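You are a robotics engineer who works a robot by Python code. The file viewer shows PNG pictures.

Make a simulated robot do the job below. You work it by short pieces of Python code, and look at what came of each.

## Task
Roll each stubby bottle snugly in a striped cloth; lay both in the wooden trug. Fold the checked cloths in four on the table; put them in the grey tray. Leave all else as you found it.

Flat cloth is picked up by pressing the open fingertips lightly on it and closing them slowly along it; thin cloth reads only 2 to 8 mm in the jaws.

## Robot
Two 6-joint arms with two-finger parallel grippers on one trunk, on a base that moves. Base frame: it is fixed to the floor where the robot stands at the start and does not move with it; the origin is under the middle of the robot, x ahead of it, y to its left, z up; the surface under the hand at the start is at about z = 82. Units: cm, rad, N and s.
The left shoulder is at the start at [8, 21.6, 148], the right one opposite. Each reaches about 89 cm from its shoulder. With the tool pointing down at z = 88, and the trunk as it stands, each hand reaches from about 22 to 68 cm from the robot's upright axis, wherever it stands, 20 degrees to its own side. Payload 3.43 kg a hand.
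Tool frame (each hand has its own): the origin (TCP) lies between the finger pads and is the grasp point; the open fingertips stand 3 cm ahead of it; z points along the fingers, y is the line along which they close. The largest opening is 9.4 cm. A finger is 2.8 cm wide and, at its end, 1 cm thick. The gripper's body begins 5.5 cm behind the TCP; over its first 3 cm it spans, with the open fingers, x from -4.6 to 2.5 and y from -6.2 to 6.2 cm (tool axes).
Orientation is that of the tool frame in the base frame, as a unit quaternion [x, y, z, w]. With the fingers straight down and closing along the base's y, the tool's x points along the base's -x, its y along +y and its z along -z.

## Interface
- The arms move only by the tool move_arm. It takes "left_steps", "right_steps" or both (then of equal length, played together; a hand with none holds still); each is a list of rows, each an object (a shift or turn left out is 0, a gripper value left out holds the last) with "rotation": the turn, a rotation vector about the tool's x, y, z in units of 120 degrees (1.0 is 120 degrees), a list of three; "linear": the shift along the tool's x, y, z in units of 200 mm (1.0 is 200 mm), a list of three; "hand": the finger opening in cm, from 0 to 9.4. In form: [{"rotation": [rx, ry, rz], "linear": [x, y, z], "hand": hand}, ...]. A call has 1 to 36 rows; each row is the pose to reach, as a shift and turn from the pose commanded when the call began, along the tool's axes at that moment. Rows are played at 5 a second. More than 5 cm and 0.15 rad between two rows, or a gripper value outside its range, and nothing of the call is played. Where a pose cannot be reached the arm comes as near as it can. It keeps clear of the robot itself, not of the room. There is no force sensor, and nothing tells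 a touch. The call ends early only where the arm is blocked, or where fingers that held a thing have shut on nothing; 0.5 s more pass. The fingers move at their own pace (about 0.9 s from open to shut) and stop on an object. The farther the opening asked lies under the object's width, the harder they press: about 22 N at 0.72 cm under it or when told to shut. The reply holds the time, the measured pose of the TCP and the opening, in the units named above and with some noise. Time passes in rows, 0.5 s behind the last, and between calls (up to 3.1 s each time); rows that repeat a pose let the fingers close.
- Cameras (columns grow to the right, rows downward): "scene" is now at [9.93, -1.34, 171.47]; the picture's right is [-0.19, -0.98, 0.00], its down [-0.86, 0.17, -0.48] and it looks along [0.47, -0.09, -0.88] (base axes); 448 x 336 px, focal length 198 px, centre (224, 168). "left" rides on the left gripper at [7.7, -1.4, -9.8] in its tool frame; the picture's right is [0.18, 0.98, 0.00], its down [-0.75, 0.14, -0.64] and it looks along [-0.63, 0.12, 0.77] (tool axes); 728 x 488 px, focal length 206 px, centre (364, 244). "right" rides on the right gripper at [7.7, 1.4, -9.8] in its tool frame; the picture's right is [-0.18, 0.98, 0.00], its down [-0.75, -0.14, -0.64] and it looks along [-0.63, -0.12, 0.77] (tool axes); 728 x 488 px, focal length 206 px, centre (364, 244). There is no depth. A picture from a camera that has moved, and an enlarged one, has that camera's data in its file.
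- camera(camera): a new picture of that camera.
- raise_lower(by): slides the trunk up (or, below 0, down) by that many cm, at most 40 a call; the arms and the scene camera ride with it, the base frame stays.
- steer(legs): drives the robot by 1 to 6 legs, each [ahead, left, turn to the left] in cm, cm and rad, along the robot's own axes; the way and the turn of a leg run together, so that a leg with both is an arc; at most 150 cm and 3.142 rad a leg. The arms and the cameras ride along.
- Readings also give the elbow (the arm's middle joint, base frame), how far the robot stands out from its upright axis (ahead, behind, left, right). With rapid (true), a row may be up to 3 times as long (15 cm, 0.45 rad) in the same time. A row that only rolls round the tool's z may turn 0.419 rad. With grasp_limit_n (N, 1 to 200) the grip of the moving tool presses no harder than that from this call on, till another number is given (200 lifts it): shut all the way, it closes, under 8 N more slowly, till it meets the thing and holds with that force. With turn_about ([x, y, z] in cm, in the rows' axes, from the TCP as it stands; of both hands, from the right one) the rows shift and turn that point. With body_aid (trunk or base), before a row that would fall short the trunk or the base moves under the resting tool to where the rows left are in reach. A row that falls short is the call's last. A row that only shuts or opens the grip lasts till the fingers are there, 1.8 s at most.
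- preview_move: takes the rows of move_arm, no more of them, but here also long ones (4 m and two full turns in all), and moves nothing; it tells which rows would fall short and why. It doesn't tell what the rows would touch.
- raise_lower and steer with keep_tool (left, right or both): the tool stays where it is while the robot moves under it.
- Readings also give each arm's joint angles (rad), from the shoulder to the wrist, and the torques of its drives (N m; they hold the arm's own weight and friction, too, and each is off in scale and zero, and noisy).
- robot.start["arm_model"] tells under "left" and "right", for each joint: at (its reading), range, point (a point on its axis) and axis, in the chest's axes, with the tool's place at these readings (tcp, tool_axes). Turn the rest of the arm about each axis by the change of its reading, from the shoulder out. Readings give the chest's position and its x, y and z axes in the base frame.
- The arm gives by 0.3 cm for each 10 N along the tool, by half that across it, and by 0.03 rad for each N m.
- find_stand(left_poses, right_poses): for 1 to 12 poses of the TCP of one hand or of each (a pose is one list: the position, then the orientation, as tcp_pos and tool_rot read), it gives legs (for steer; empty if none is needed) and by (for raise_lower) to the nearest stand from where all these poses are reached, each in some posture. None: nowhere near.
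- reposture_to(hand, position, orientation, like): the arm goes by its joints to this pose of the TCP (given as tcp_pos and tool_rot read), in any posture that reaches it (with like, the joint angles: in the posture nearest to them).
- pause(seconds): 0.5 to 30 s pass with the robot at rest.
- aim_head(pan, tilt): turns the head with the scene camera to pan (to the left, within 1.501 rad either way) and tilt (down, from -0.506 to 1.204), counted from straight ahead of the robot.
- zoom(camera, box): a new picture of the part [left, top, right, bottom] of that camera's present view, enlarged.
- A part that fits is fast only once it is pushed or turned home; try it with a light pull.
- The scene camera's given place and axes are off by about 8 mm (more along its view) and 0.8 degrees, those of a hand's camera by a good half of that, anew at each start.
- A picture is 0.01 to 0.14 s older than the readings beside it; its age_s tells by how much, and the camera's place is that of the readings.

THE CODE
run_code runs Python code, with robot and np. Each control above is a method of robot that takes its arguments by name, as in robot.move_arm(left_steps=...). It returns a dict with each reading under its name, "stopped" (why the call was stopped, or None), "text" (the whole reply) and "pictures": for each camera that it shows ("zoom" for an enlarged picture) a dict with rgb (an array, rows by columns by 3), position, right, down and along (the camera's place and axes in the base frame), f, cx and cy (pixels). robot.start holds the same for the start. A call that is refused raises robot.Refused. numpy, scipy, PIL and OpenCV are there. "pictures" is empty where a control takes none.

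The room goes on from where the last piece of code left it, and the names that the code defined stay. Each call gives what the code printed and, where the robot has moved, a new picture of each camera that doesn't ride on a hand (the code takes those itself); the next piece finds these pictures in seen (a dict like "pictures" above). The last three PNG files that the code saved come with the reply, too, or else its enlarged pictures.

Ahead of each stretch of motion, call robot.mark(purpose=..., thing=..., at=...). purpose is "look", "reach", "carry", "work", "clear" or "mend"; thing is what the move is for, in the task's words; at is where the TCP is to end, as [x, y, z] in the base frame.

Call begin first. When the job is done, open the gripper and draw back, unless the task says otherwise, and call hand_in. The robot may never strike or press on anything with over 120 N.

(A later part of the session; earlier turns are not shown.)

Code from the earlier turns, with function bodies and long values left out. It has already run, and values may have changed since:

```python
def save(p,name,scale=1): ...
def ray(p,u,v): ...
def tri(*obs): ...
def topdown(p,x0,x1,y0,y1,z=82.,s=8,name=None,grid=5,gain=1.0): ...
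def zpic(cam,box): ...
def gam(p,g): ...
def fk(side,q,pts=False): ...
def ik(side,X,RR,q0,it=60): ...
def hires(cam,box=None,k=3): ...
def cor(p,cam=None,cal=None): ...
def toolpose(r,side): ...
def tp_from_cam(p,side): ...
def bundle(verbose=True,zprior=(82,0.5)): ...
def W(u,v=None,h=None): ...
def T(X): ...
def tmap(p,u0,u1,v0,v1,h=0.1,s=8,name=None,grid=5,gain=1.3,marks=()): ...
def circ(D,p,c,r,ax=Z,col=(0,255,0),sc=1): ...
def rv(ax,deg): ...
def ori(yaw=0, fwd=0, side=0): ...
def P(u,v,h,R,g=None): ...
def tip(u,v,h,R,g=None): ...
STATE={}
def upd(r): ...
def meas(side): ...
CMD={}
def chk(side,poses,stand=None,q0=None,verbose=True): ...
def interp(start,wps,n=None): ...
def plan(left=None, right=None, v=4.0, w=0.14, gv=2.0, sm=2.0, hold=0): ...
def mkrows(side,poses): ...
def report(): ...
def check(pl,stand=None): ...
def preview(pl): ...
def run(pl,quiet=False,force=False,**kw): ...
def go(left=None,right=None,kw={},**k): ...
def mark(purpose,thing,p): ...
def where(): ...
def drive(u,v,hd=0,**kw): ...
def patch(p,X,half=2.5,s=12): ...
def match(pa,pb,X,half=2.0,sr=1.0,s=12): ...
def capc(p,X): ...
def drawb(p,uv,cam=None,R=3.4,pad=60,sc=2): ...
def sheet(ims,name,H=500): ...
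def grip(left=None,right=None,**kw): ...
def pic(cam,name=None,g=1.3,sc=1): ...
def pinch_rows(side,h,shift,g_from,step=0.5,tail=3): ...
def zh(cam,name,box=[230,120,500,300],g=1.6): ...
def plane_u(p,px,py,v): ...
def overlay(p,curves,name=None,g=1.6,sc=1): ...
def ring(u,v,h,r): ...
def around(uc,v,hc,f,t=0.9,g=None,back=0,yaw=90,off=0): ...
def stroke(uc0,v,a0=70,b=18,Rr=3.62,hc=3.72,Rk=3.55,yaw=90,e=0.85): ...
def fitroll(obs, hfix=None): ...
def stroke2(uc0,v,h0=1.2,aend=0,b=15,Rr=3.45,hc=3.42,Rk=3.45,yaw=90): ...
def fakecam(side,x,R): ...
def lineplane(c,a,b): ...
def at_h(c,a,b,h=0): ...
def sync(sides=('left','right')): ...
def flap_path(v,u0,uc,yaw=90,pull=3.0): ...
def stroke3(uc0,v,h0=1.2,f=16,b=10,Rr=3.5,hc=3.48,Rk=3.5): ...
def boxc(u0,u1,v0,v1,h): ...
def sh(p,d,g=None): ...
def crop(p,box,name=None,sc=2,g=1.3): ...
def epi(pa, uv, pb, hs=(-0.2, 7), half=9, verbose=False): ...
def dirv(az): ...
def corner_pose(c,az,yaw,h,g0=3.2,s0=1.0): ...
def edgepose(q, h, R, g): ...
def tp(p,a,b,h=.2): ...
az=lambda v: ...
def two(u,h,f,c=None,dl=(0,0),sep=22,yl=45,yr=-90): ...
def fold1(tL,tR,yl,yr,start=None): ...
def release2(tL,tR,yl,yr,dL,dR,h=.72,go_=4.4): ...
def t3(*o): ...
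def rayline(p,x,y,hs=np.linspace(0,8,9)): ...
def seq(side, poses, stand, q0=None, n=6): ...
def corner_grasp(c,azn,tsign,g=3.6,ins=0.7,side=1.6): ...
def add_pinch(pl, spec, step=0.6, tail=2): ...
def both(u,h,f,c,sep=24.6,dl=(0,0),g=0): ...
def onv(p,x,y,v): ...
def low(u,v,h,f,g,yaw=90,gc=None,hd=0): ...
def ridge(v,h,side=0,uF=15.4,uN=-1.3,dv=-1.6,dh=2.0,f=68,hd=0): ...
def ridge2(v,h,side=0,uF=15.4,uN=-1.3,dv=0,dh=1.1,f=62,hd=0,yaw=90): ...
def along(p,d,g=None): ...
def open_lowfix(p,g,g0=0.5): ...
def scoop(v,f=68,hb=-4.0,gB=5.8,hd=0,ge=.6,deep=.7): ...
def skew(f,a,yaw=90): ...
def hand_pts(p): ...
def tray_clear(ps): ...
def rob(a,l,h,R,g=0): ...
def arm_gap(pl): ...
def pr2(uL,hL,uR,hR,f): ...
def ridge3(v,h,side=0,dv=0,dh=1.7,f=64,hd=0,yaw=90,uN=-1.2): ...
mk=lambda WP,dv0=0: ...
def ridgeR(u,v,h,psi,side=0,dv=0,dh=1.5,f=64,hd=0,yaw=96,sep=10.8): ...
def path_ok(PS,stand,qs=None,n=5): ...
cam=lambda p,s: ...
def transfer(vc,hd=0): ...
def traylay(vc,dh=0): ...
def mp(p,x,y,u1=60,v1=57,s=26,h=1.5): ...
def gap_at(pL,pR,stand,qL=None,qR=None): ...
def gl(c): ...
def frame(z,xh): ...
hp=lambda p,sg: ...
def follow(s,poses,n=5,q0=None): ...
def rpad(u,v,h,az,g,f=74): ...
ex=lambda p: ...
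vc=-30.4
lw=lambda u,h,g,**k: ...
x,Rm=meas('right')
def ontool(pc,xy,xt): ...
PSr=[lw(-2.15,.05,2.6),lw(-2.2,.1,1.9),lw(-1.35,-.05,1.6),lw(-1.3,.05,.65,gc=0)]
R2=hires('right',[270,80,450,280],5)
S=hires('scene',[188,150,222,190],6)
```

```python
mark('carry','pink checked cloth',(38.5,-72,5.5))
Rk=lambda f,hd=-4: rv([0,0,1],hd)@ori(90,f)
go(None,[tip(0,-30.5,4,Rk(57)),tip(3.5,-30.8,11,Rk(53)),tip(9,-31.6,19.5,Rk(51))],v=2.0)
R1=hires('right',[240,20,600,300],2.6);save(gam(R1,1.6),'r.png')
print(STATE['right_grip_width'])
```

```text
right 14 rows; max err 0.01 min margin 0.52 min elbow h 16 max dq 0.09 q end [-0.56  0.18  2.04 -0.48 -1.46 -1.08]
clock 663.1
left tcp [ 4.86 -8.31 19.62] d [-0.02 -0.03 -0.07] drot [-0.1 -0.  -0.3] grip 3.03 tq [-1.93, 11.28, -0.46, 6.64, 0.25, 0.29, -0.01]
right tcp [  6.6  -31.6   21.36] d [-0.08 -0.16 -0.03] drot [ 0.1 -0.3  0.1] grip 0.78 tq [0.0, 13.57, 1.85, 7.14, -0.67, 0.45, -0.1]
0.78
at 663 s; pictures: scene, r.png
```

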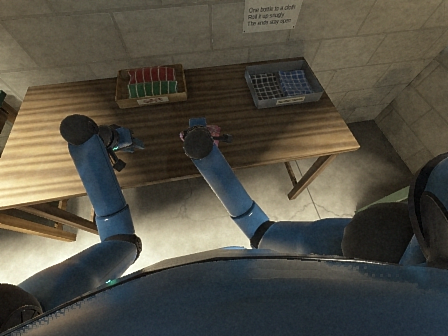

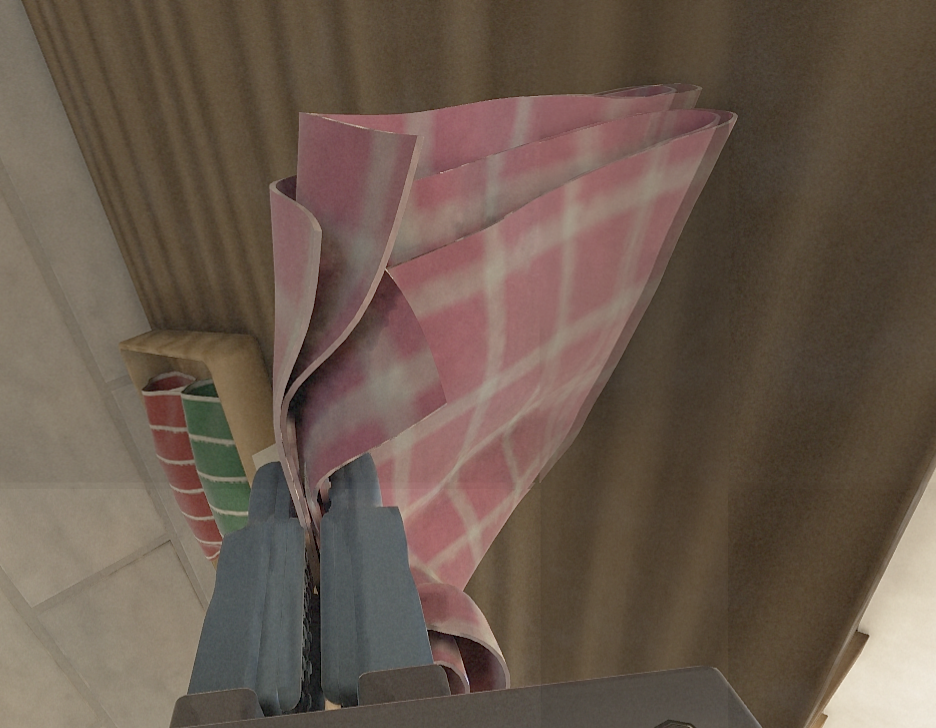

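```python
go(None,[tip(16,-37,26.8,Rk(50,-2)),tip(30,-48.5,27.5,Rk(50,0))],v=[2.4,2.8])
drive(-29.5,-52,0)
print(CMD['right'][0]+3*CMD['right'][1][:,2])
R_=pic('right','r.png',1.7,1.4)
S=hires('scene',[195,75,295,165],5);save(gam(S,1.5),'s.png',2);report()
```

```text
right 14 rows; max err 0.01 min margin 0.45 min elbow h 18 max dq 0.08 q end [-0.04  0.67  1.54 -0.03 -1.33 -1.54]
clock 669.4
left tcp [ 4.86 -8.31 19.62] d [-0.02 -0.03 -0.07] drot [-0.1 -0.  -0.3] grip 3.03 tq [-2.11, 11.25, -0.74, 6.41, 0.3, 0.3, -0.01]
right tcp [ 27.67 -48.64  29.37] d [-0.03 -0.14 -0.06] drot [ 0.1 -0.2 -0. ] grip 0.78 tq [-0.38, 22.81, 2.01, 7.51, -0.2, 0.52, -0.07]
stopped None now [-29.48 -51.97 134.54  -0.18] [80.0, 41.0, 36.0, 34.0]
[ 49.51 -72.02  27.52]
left tcp [ 24.44 -31.63  19.61] d [-0.04  0.04 -0.07] drot [0. 0. 0.] grip 3.03 tq [-2.08, 10.77, -0.13, 6.34, 0.27, 0.29, 0.09]
right tcp [ 47.17 -72.02  29.38] d [-0.04  0.   -0.07] drot [0. 0. 0.] grip 0.78 tq [-0.09, 23.74, 1.9, 7.13, -0.01, 0.52, -0.1]
at 673 s; pictures: scene, r.png, s.png
```

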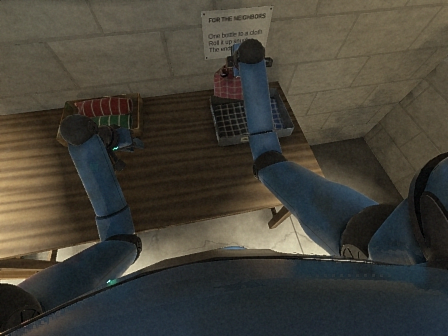

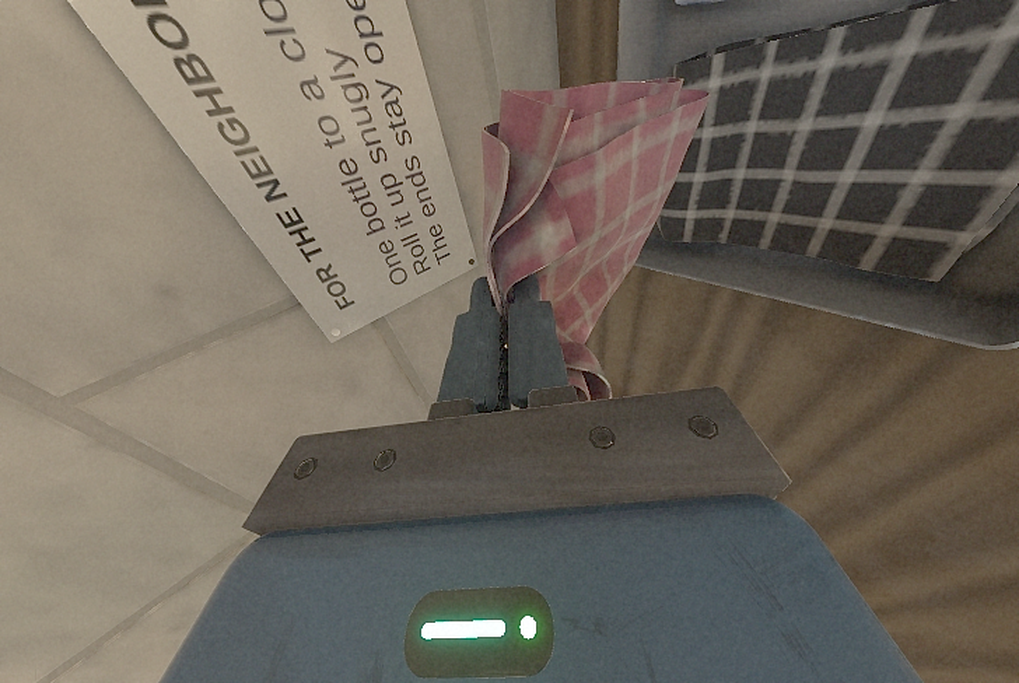

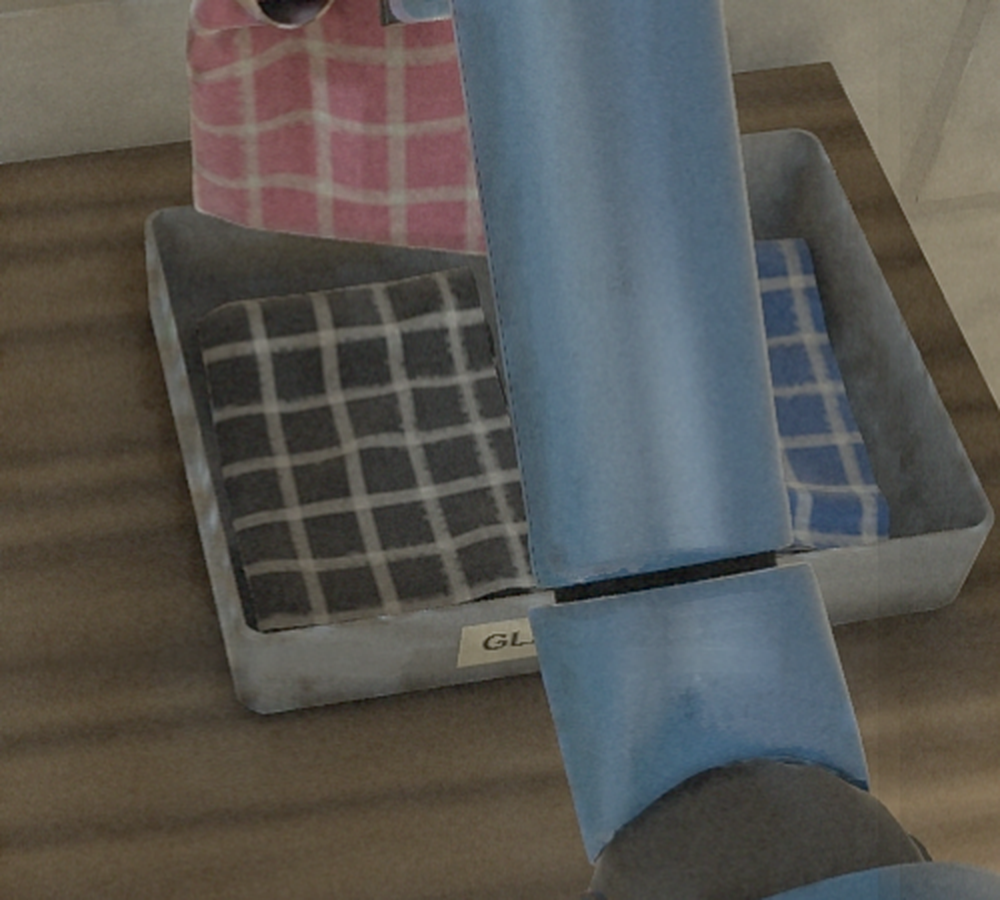

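```python
for h in (9,10,11): print(h,tp(S,197/2,210/2,h).round(1),tp(S,485/2,254/2,h).round(1),tp(R_,708/1.4,93/1.4,h).round(1),tp(R_,682/1.4,80/1.4,h).round(1),tp(R_,592/1.4,333/1.4,h).round(1))
print(t3((S,250/2,228/2),(R_,610/1.4,300/1.4)))
tmap(S,28,62,-100,-60,1.5,22,'s.png',5,1.5)
```

```text
9 [ 54.4 -65.1   9. ] [ 49.2 -77.9   9. ] [ 49.6 -77.1   9. ] [ 51.4 -78.    9. ] [ 58.8 -52.8   9. ]
10 [ 53.3 -64.9  10. ] [ 48.2 -77.5  10. ] [ 49.2 -77.2  10. ] [ 50.9 -78.1  10. ] [ 58.1 -53.8  10. ]
11 [ 52.2 -64.7  11. ] [ 47.1 -77.1  11. ] [ 48.8 -77.3  11. ] [ 50.4 -78.1  11. ] [ 57.3 -54.8  11. ]
(array([ 49.5, -65.8,  15. ]), [2.29, 2.29])
at 673 s; pictures: s.png
```

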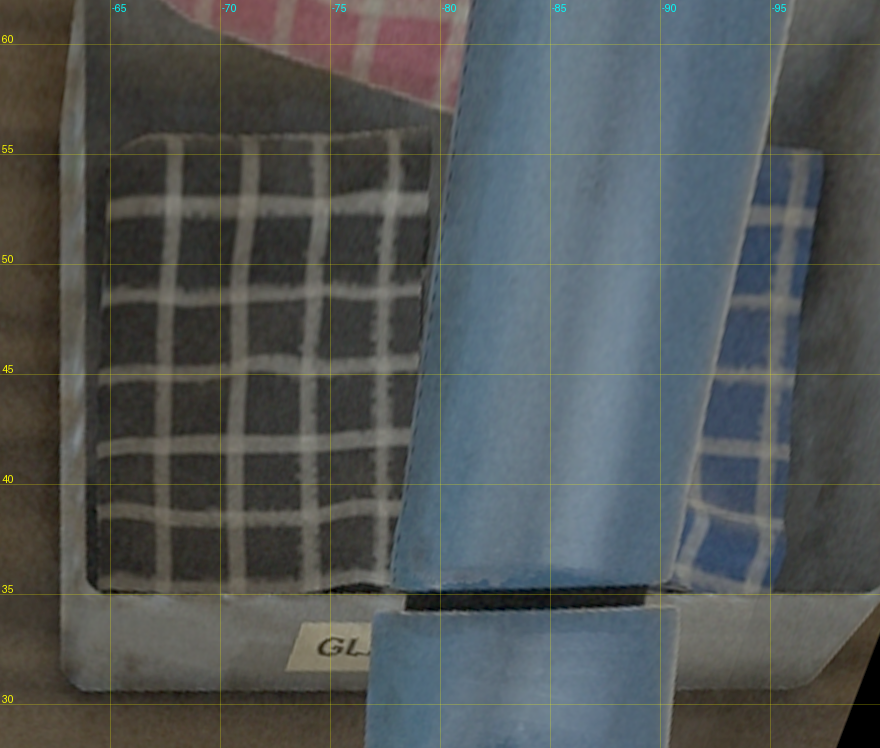

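```python
TL=[tip(u,-72.4,h,Rk(f,hd),0) for u,h,f,hd in((52.5,25,50,6),(53.3,20,50,7),(51.3,16.3,48,5),(47.8,12.7,45,3),(42.8,9.0,42,1),(38.3,6.0,39,0),(38.7,3.3,38,0))]
pl=plan(None,TL,v=[2.2,2,2,2,2,1.6,1.0]);print(tray_clear(pl['right']))
run(pl)
R1=hires('right',[200,0,600,330],2.5);save(gam(R1,1.6),'r.png')
S=hires('scene',[195,75,295,165],5);save(gam(S,1.5),'s.png',2)
```

```text
1.3
right 20 rows; max err 0.01 min margin 0.69 min elbow h 19 max dq 0.08 q end [-0.03  0.29  1.48 -0.02 -1.11 -1.54]
clock 680.6
left tcp [ 24.39 -31.59  19.62] d [-0.08  0.09 -0.06] drot [-0.1  0.  -0. ] grip 3.03 tq [-2.34, 10.97, -0.82, 6.31, 0.27, 0.27, 0.03]
right tcp [ 36.71 -72.4    5.65] d [-0.14 -0.   -0.01] drot [ 0.2 -0.2  0.2] grip 0.78 tq [-0.12, 17.02, 1.84, 7.51, -0.08, 0.41, -0.08]
at 681 s; pictures: scene, r.png, s.png
```

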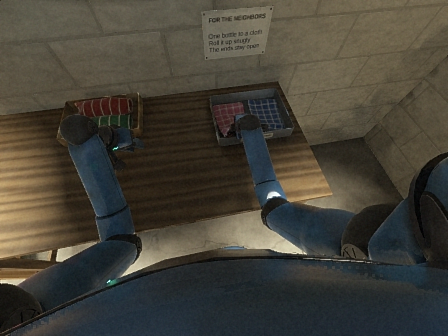

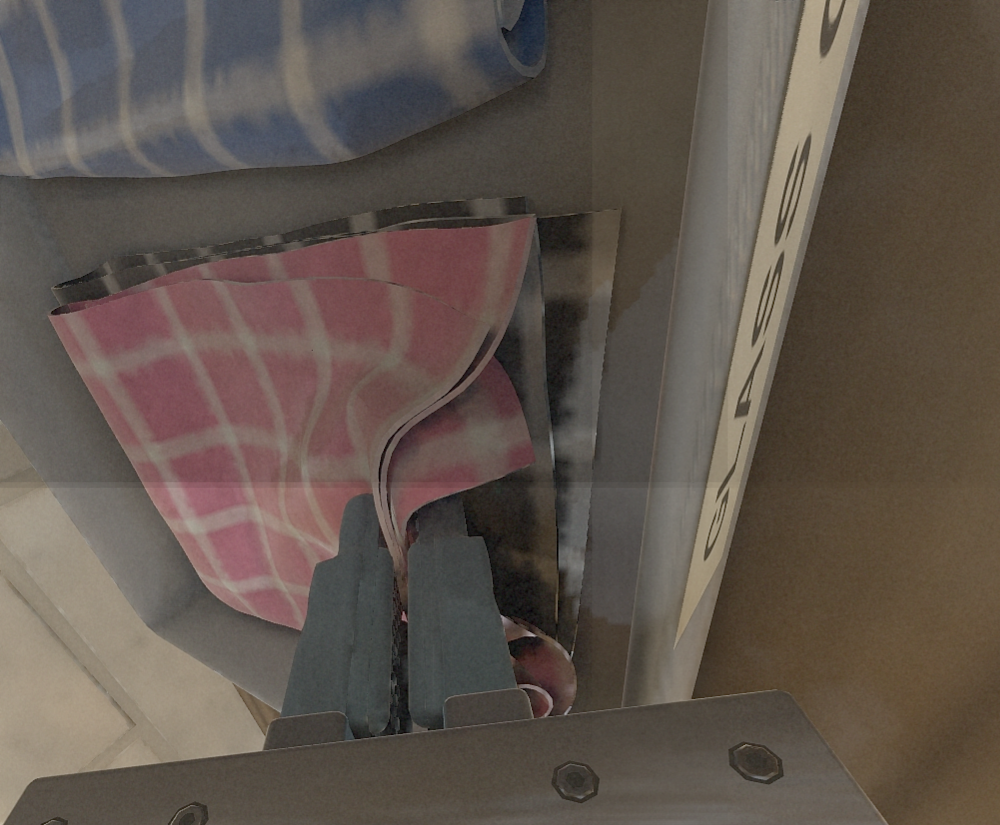

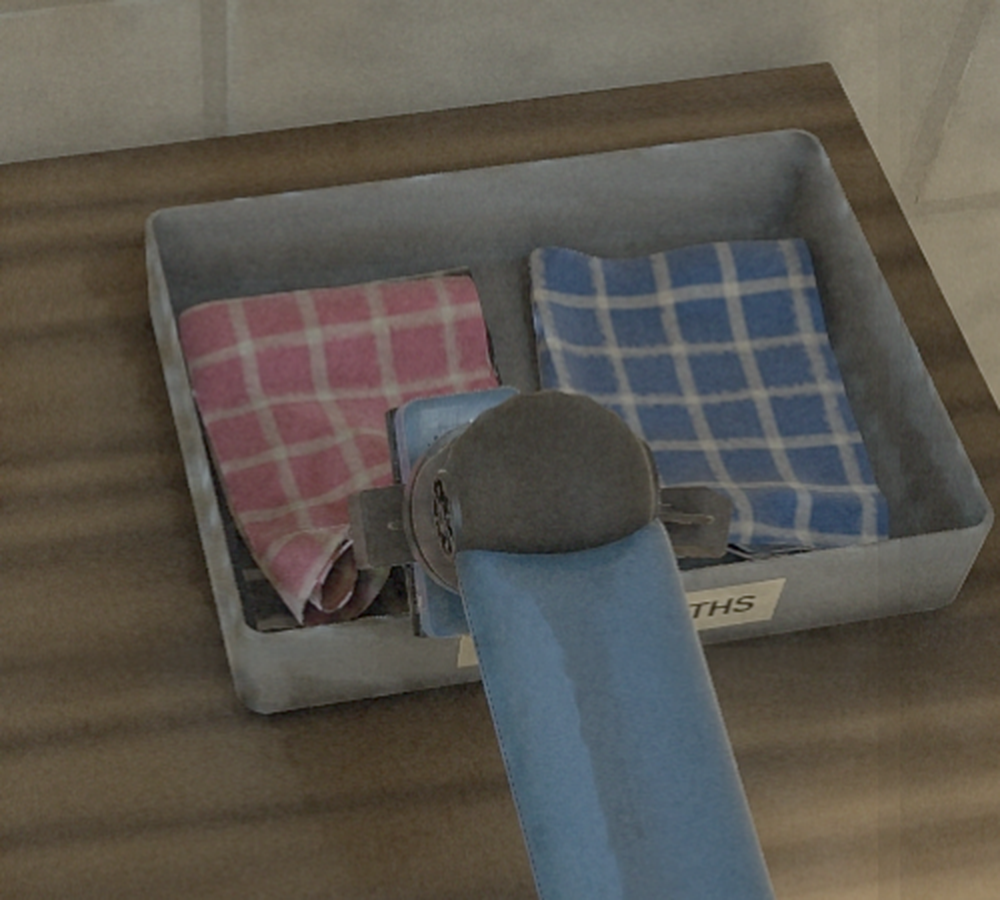

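```python
print(tp(R1,535,465,1.7).round(1),tp(R1,535,215,2.2).round(1),tp(R1,620,210,.8).round(1))
p0=CMD['right'];p1=open_lowfix(p0,3.2,.8);p2=along(p1,-3.2);p3=sh(along(p2,-4),[0,0,1]);p4=sh(along(p3,-5),[0,0,2])
pl=plan(None,[p1,p2,p3,p4],v=[1,1.2,2,3],gv=.9,sm=1.2);print(tray_clear(pl['right']))
mark('clear','pink checked cloth',p4[0])
run(pl)
R1=hires('right',[150,0,560,330],2.5);save(gam(R1,1.6),'r.png')
S=hires('scene',[195,75,295,165],5);save(gam(S,1.5),'s.png',2)
```

```text
[ 35.5 -73.9   1.7] [ 35.1 -78.7   2.2] [ 34.2 -78.4   0.8]
1.3
right 13 rows; max err 0.01 min margin 0.43 min elbow h 18 max dq 0.09 q end [-0.03  0.23  2.   -0.02 -1.57 -1.55]
clock 684.2
left tcp [ 24.39 -31.59  19.62] d [-0.08  0.09 -0.06] drot [-0.1  0.  -0. ] grip 3.03 tq [-1.89, 11.1, -0.56, 6.36, 0.26, 0.35, 0.02]
right tcp [ 30.19 -72.38  19.02] d [-0.09  0.02  0.  ] drot [-0.2 -0.1  0.1] grip 3.23 tq [-0.16, 14.94, 1.93, 6.99, -0.08, 0.34, -0.1]
at 684 s; pictures: scene, r.png, s.png
```

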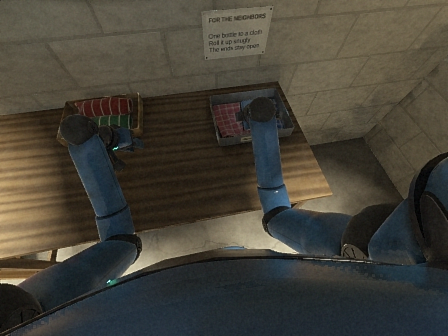

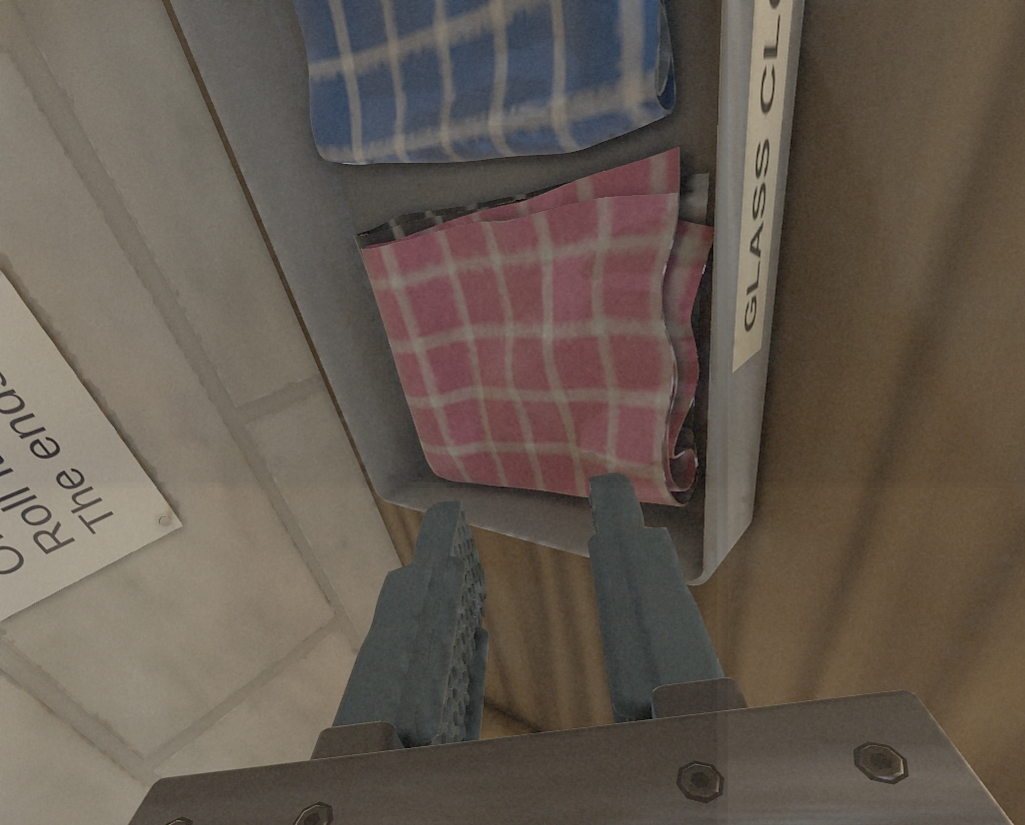

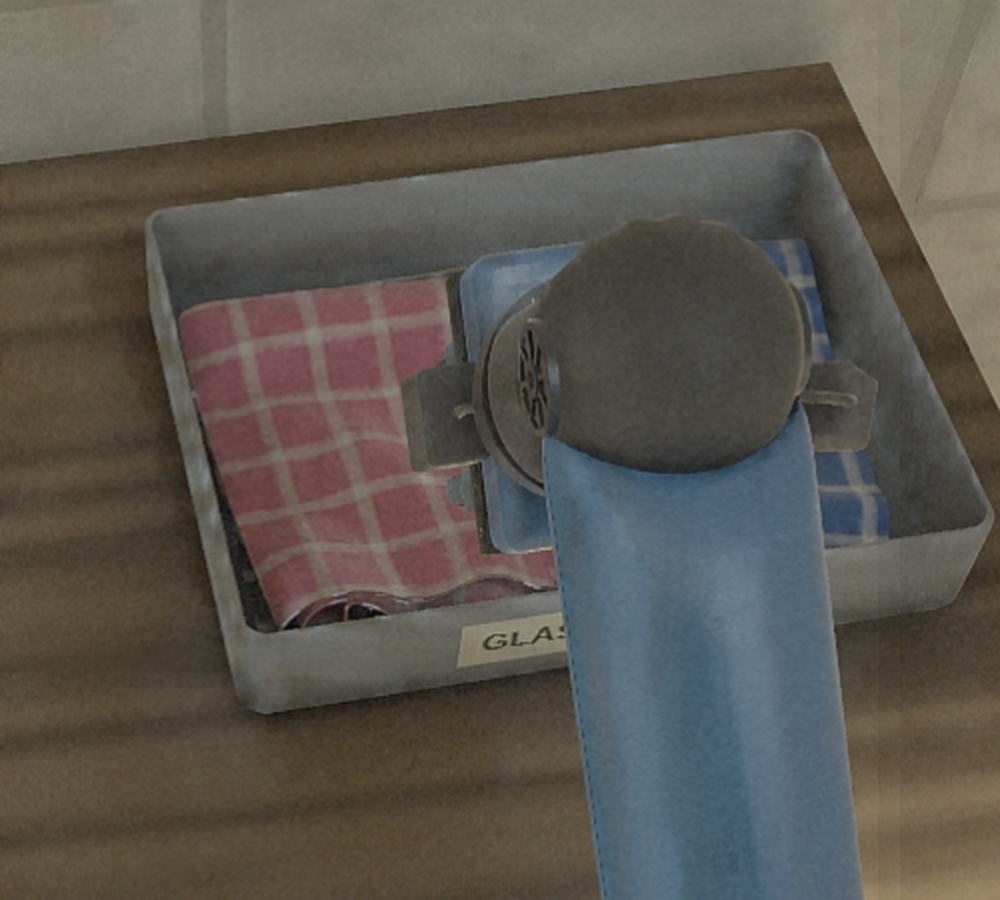

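```python
R2=hires('right',[360,30,460,220],6);save(gam(R2,1.9),'r.png',1)
for nme,xy,h in(('2nd',(680,147),2.2),('top',(678,193),2.6),('3rd',(714,227),1.7),('far',(361,248),2.2),('ridge near',(686,505),2.3),('ridge far',(436,476),2.3)):
    print(nme,tp(R1,*xy,h).round(1))
S2=hires('scene',[215,125,255,145],6);save(gam(S2,1.8),'s.png',4)
```

```text
2nd [ 34.7 -79.4   2.2]
top [ 34.6 -78.1   2.6]
3rd [ 33.6 -76.8   1.7]
far [ 55.4 -78.2   2.2]
ridge near [ 34.4 -64.7   2.3]
ridge far [ 55.3 -63.2   2.3]
at 684 s; pictures: r.png, s.png
```

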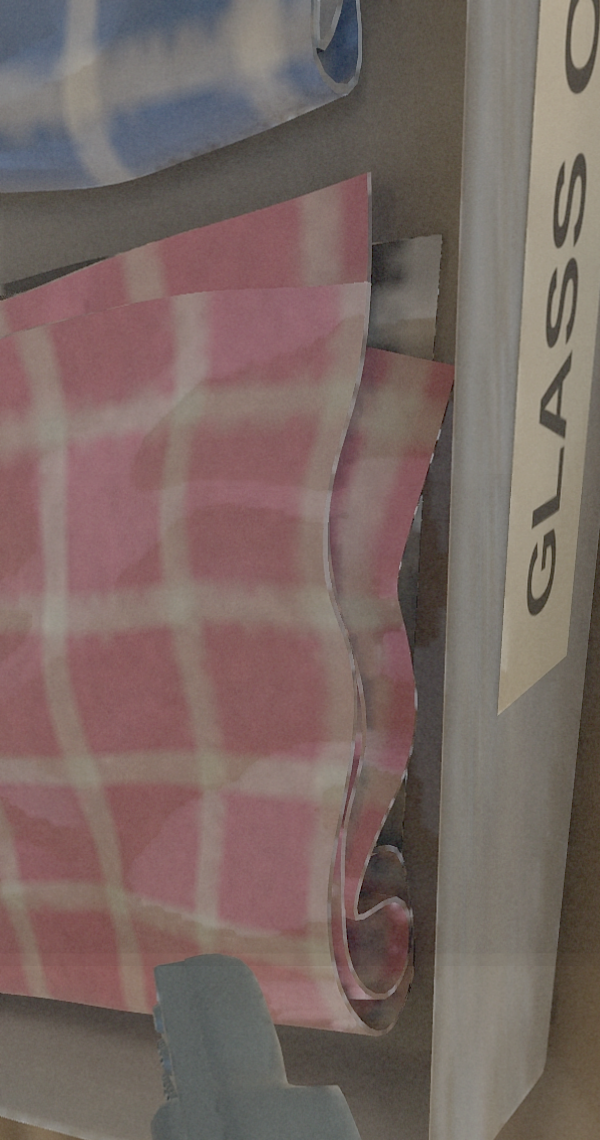

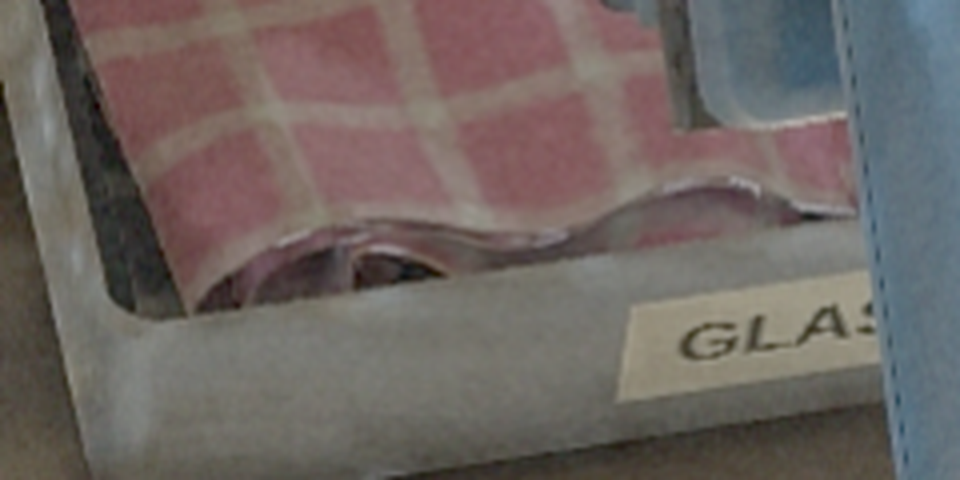

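```python
aL=tip(12,-26,21,ori(0,32,-8),8);aR=tip(14,-76,22,ori(90,38),8)
pl=plan([aL],[aR],v=3.2);check(pl)
r=robot.preview_move(**{s+'_steps':mkrows(s,ps[:36]) for s,ps in pl.items()});print(r['text'][:300])
L1=hires('left',[150,200,728,488],2);save(gam(L1,1.8),'l.png')
if 'every row' in r['text']:
    mark('clear','checked cloths',aR[0])
    run(pl)
    S=hires('scene',[195,75,305,160],6);save(gam(S,1.6),'s.png',1.6)
    S3=hires('scene',[55,85,155,150],6);save(gam(S3,1.6),'t.png',1.7)
```

```text
left 9 rows; max err 1.54 min margin 0.00 min elbow h 16 max dq 0.08 q end [ 0.33 -0.06  2.57  0.32 -2.01 -0.07]
right 9 rows; max err 2.82 min margin 0.00 min elbow h 16 max dq 0.10 q end [ 0.11 -0.1   2.57  0.08 -1.88 -1.64]
left hand would fall short: row 8, 9 (row 8: joint 3, 5 at its end (1 is at the shoulder); short by 1.2 cm and 0.017 rad; the last pose is in reach with the trunk moved by 5.0 cm; with body_aid the robot looks for a place from which the rows are in reach)
right hand would fall short: row 8, 9 (row 8
at 684 s; pictures: scene, l.png
```

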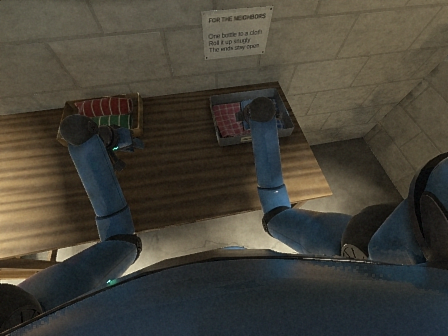

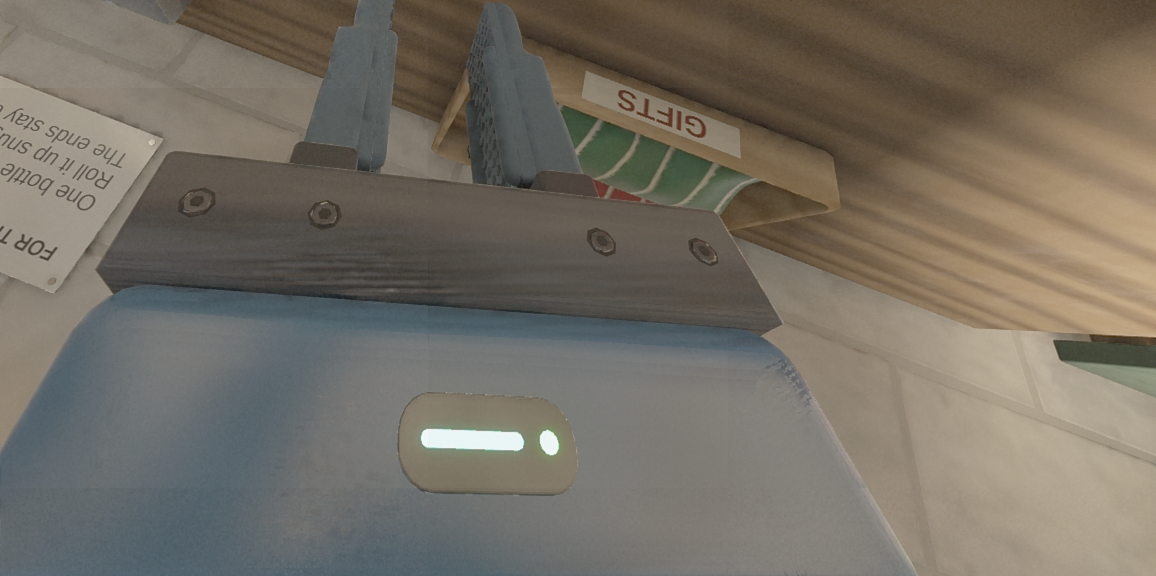

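```python
aL=tip(17,-31,14,ori(0,26,-8),8);aR=tip(18,-74,15,ori(90,38),8)
pl=plan([aL],[aR],v=3.2);check(pl)
r=robot.preview_move(**{s+'_steps':mkrows(s,ps[:36]) for s,ps in pl.items()});print(r['text'][:300])
if 'every row' in r['text']:
    mark('clear','checked cloths',aR[0]+[0,0,12])
    run(pl)
    r=robot.raise_lower(by=12.0);upd(r);sync()
    S=hires('scene',[195,80,305,160],6);save(gam(S,1.6),'s.png',1.6)
    S3=hires('scene',[62,92,162,157],6);save(gam(S3,1.6),'t.png',1.7)
    tmap(S,28,62,-101,-60,1.8,24,'m.png',5,1.6)
```

```text
left 7 rows; max err 0.01 min margin 0.06 min elbow h 16 max dq 0.06 q end [ 0.09 -0.04  2.34  0.17 -1.85  0.03]
right 7 rows; max err 0.01 min margin 0.16 min elbow h 16 max dq 0.09 q end [ 0.02 -0.15  2.4   0.01 -1.59 -1.59]
every row is in reach
left 7 rows; max err 0.01 min margin 0.06 min elbow h 16 max dq 0.06 q end [ 0.09 -0.04  2.34  0.17 -1.85  0.03]
right 7 rows; max err 0.01 min margin 0.16 min elbow h 16 max dq 0.09 q end [ 0.02 -0.15  2.4   0.01 -1.59 -1.59]
clock 686.8
left tcp [ 15.61 -30.66  16.59] d [-0.08 -0.03 -0.08] drot [-0.4  0.  -0.1] grip 8.02 tq [-2.27, 6.06, -0.44, 6.86, 0.12, 0.43, 0.03]
right tcp [ 16.1  -74.01  17.4 ] d [-0.05 -0.01  0.04] drot [-0.1  0.1  0.2] grip 8.02 tq [-0.06, 6.17, 1.79, 6.84, -0.04, 0.35, -0.07]
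at 689 s; pictures: scene, s.png, t.png, m.png
```

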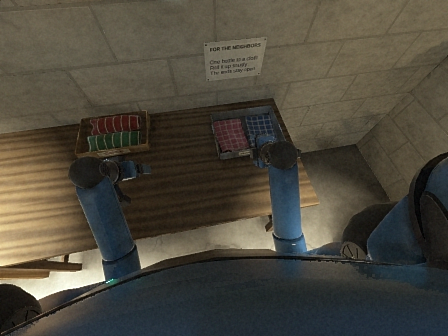

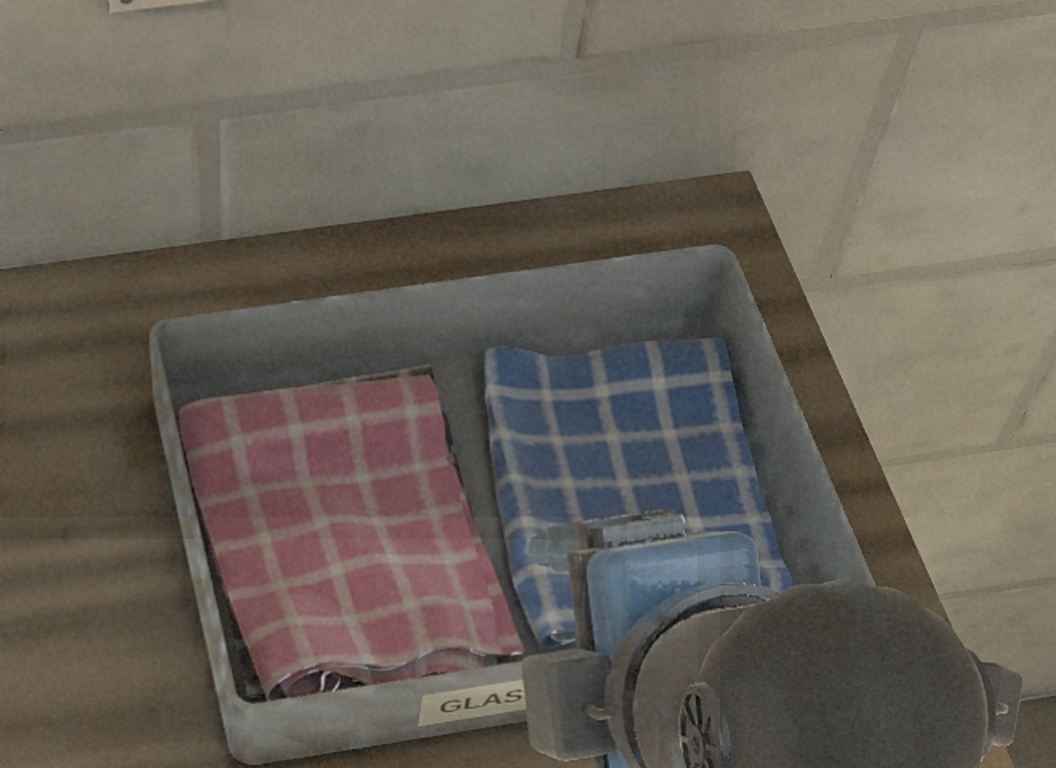

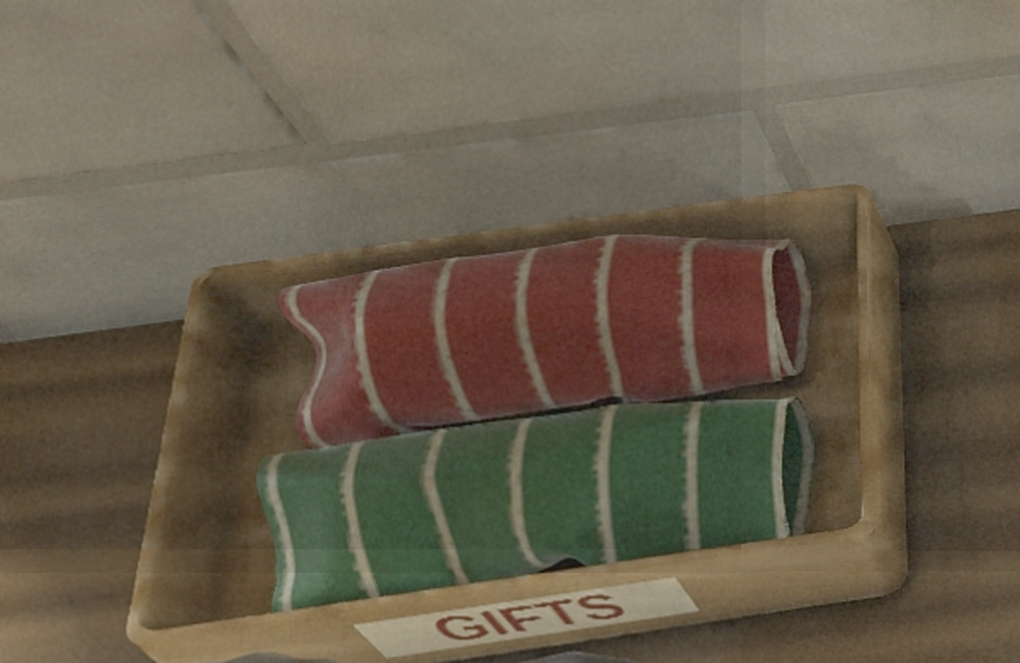

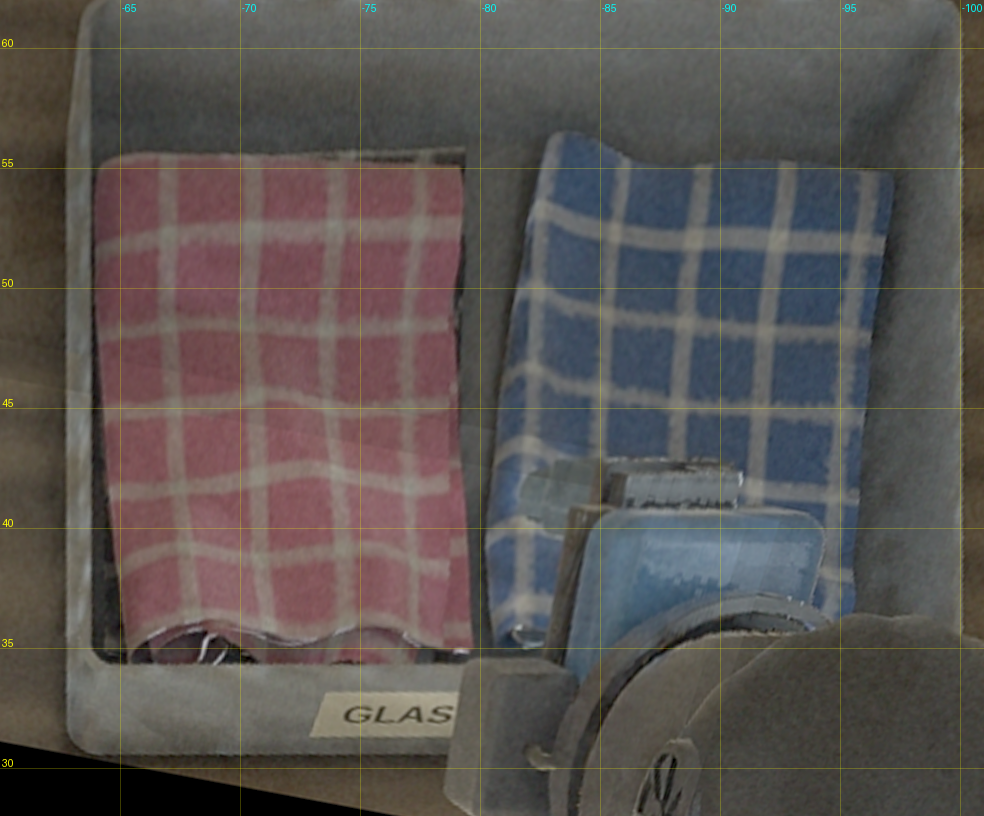

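```python
from PIL import Image
for c in ["scene","left","right"]:
    r = robot.camera(camera=c)
    im = Image.fromarray(r["pictures"][c]["rgb"])
    if c=="scene":
        im = im.resize((im.width*2, im.height*2), Image.LANCZOS)
    im.save(f"final_{c}.png")
print(r["text"][:1500])
```

```text
taken
at 689 s; pictures: final_scene.png, final_left.png, final_right.png
```

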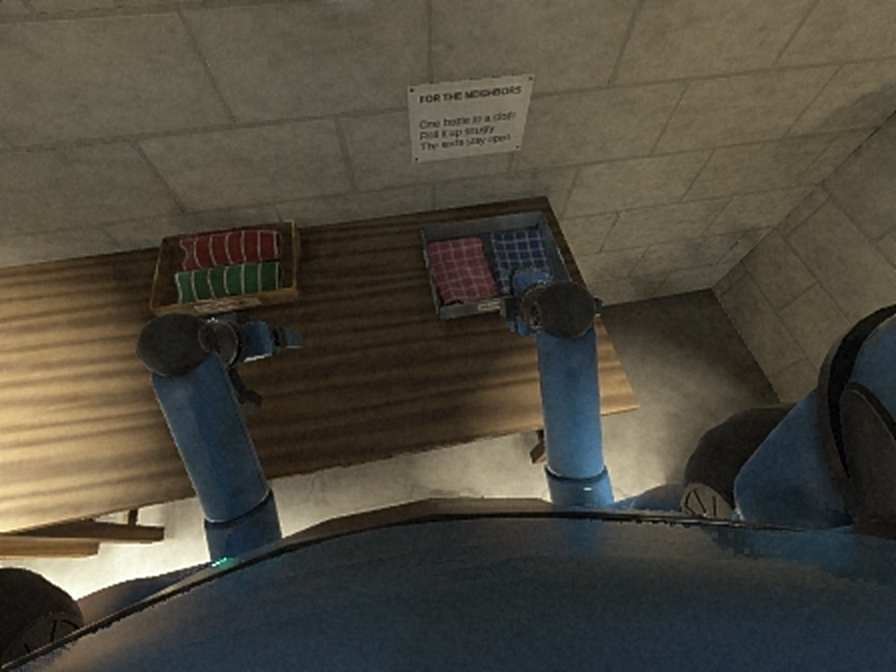

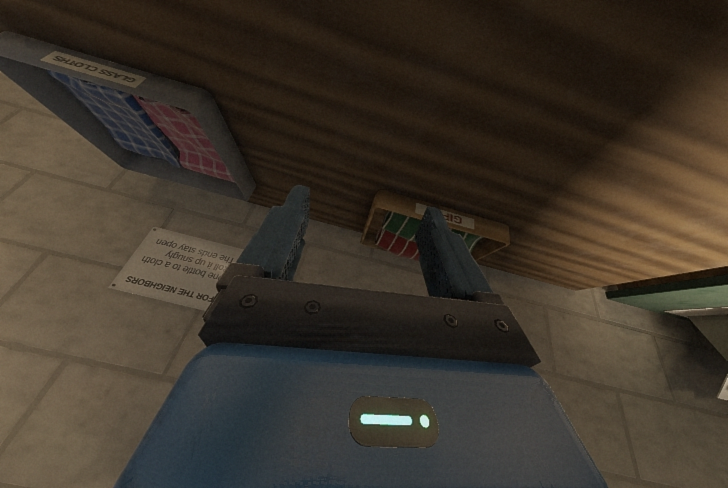

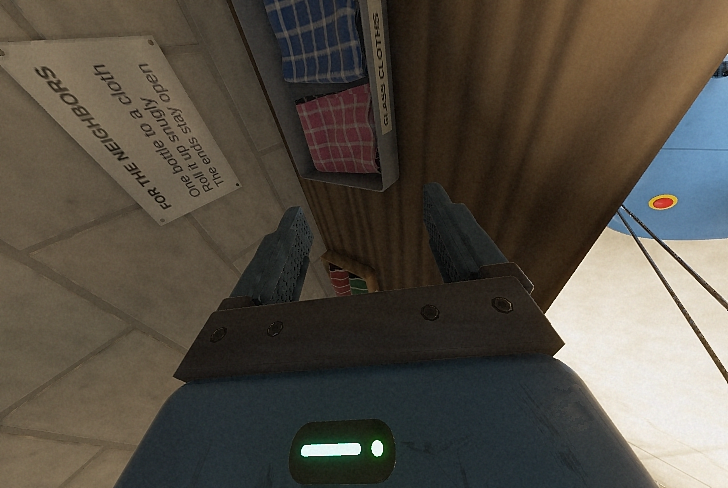

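Request:
hand_in()

```text
Handed in.
```

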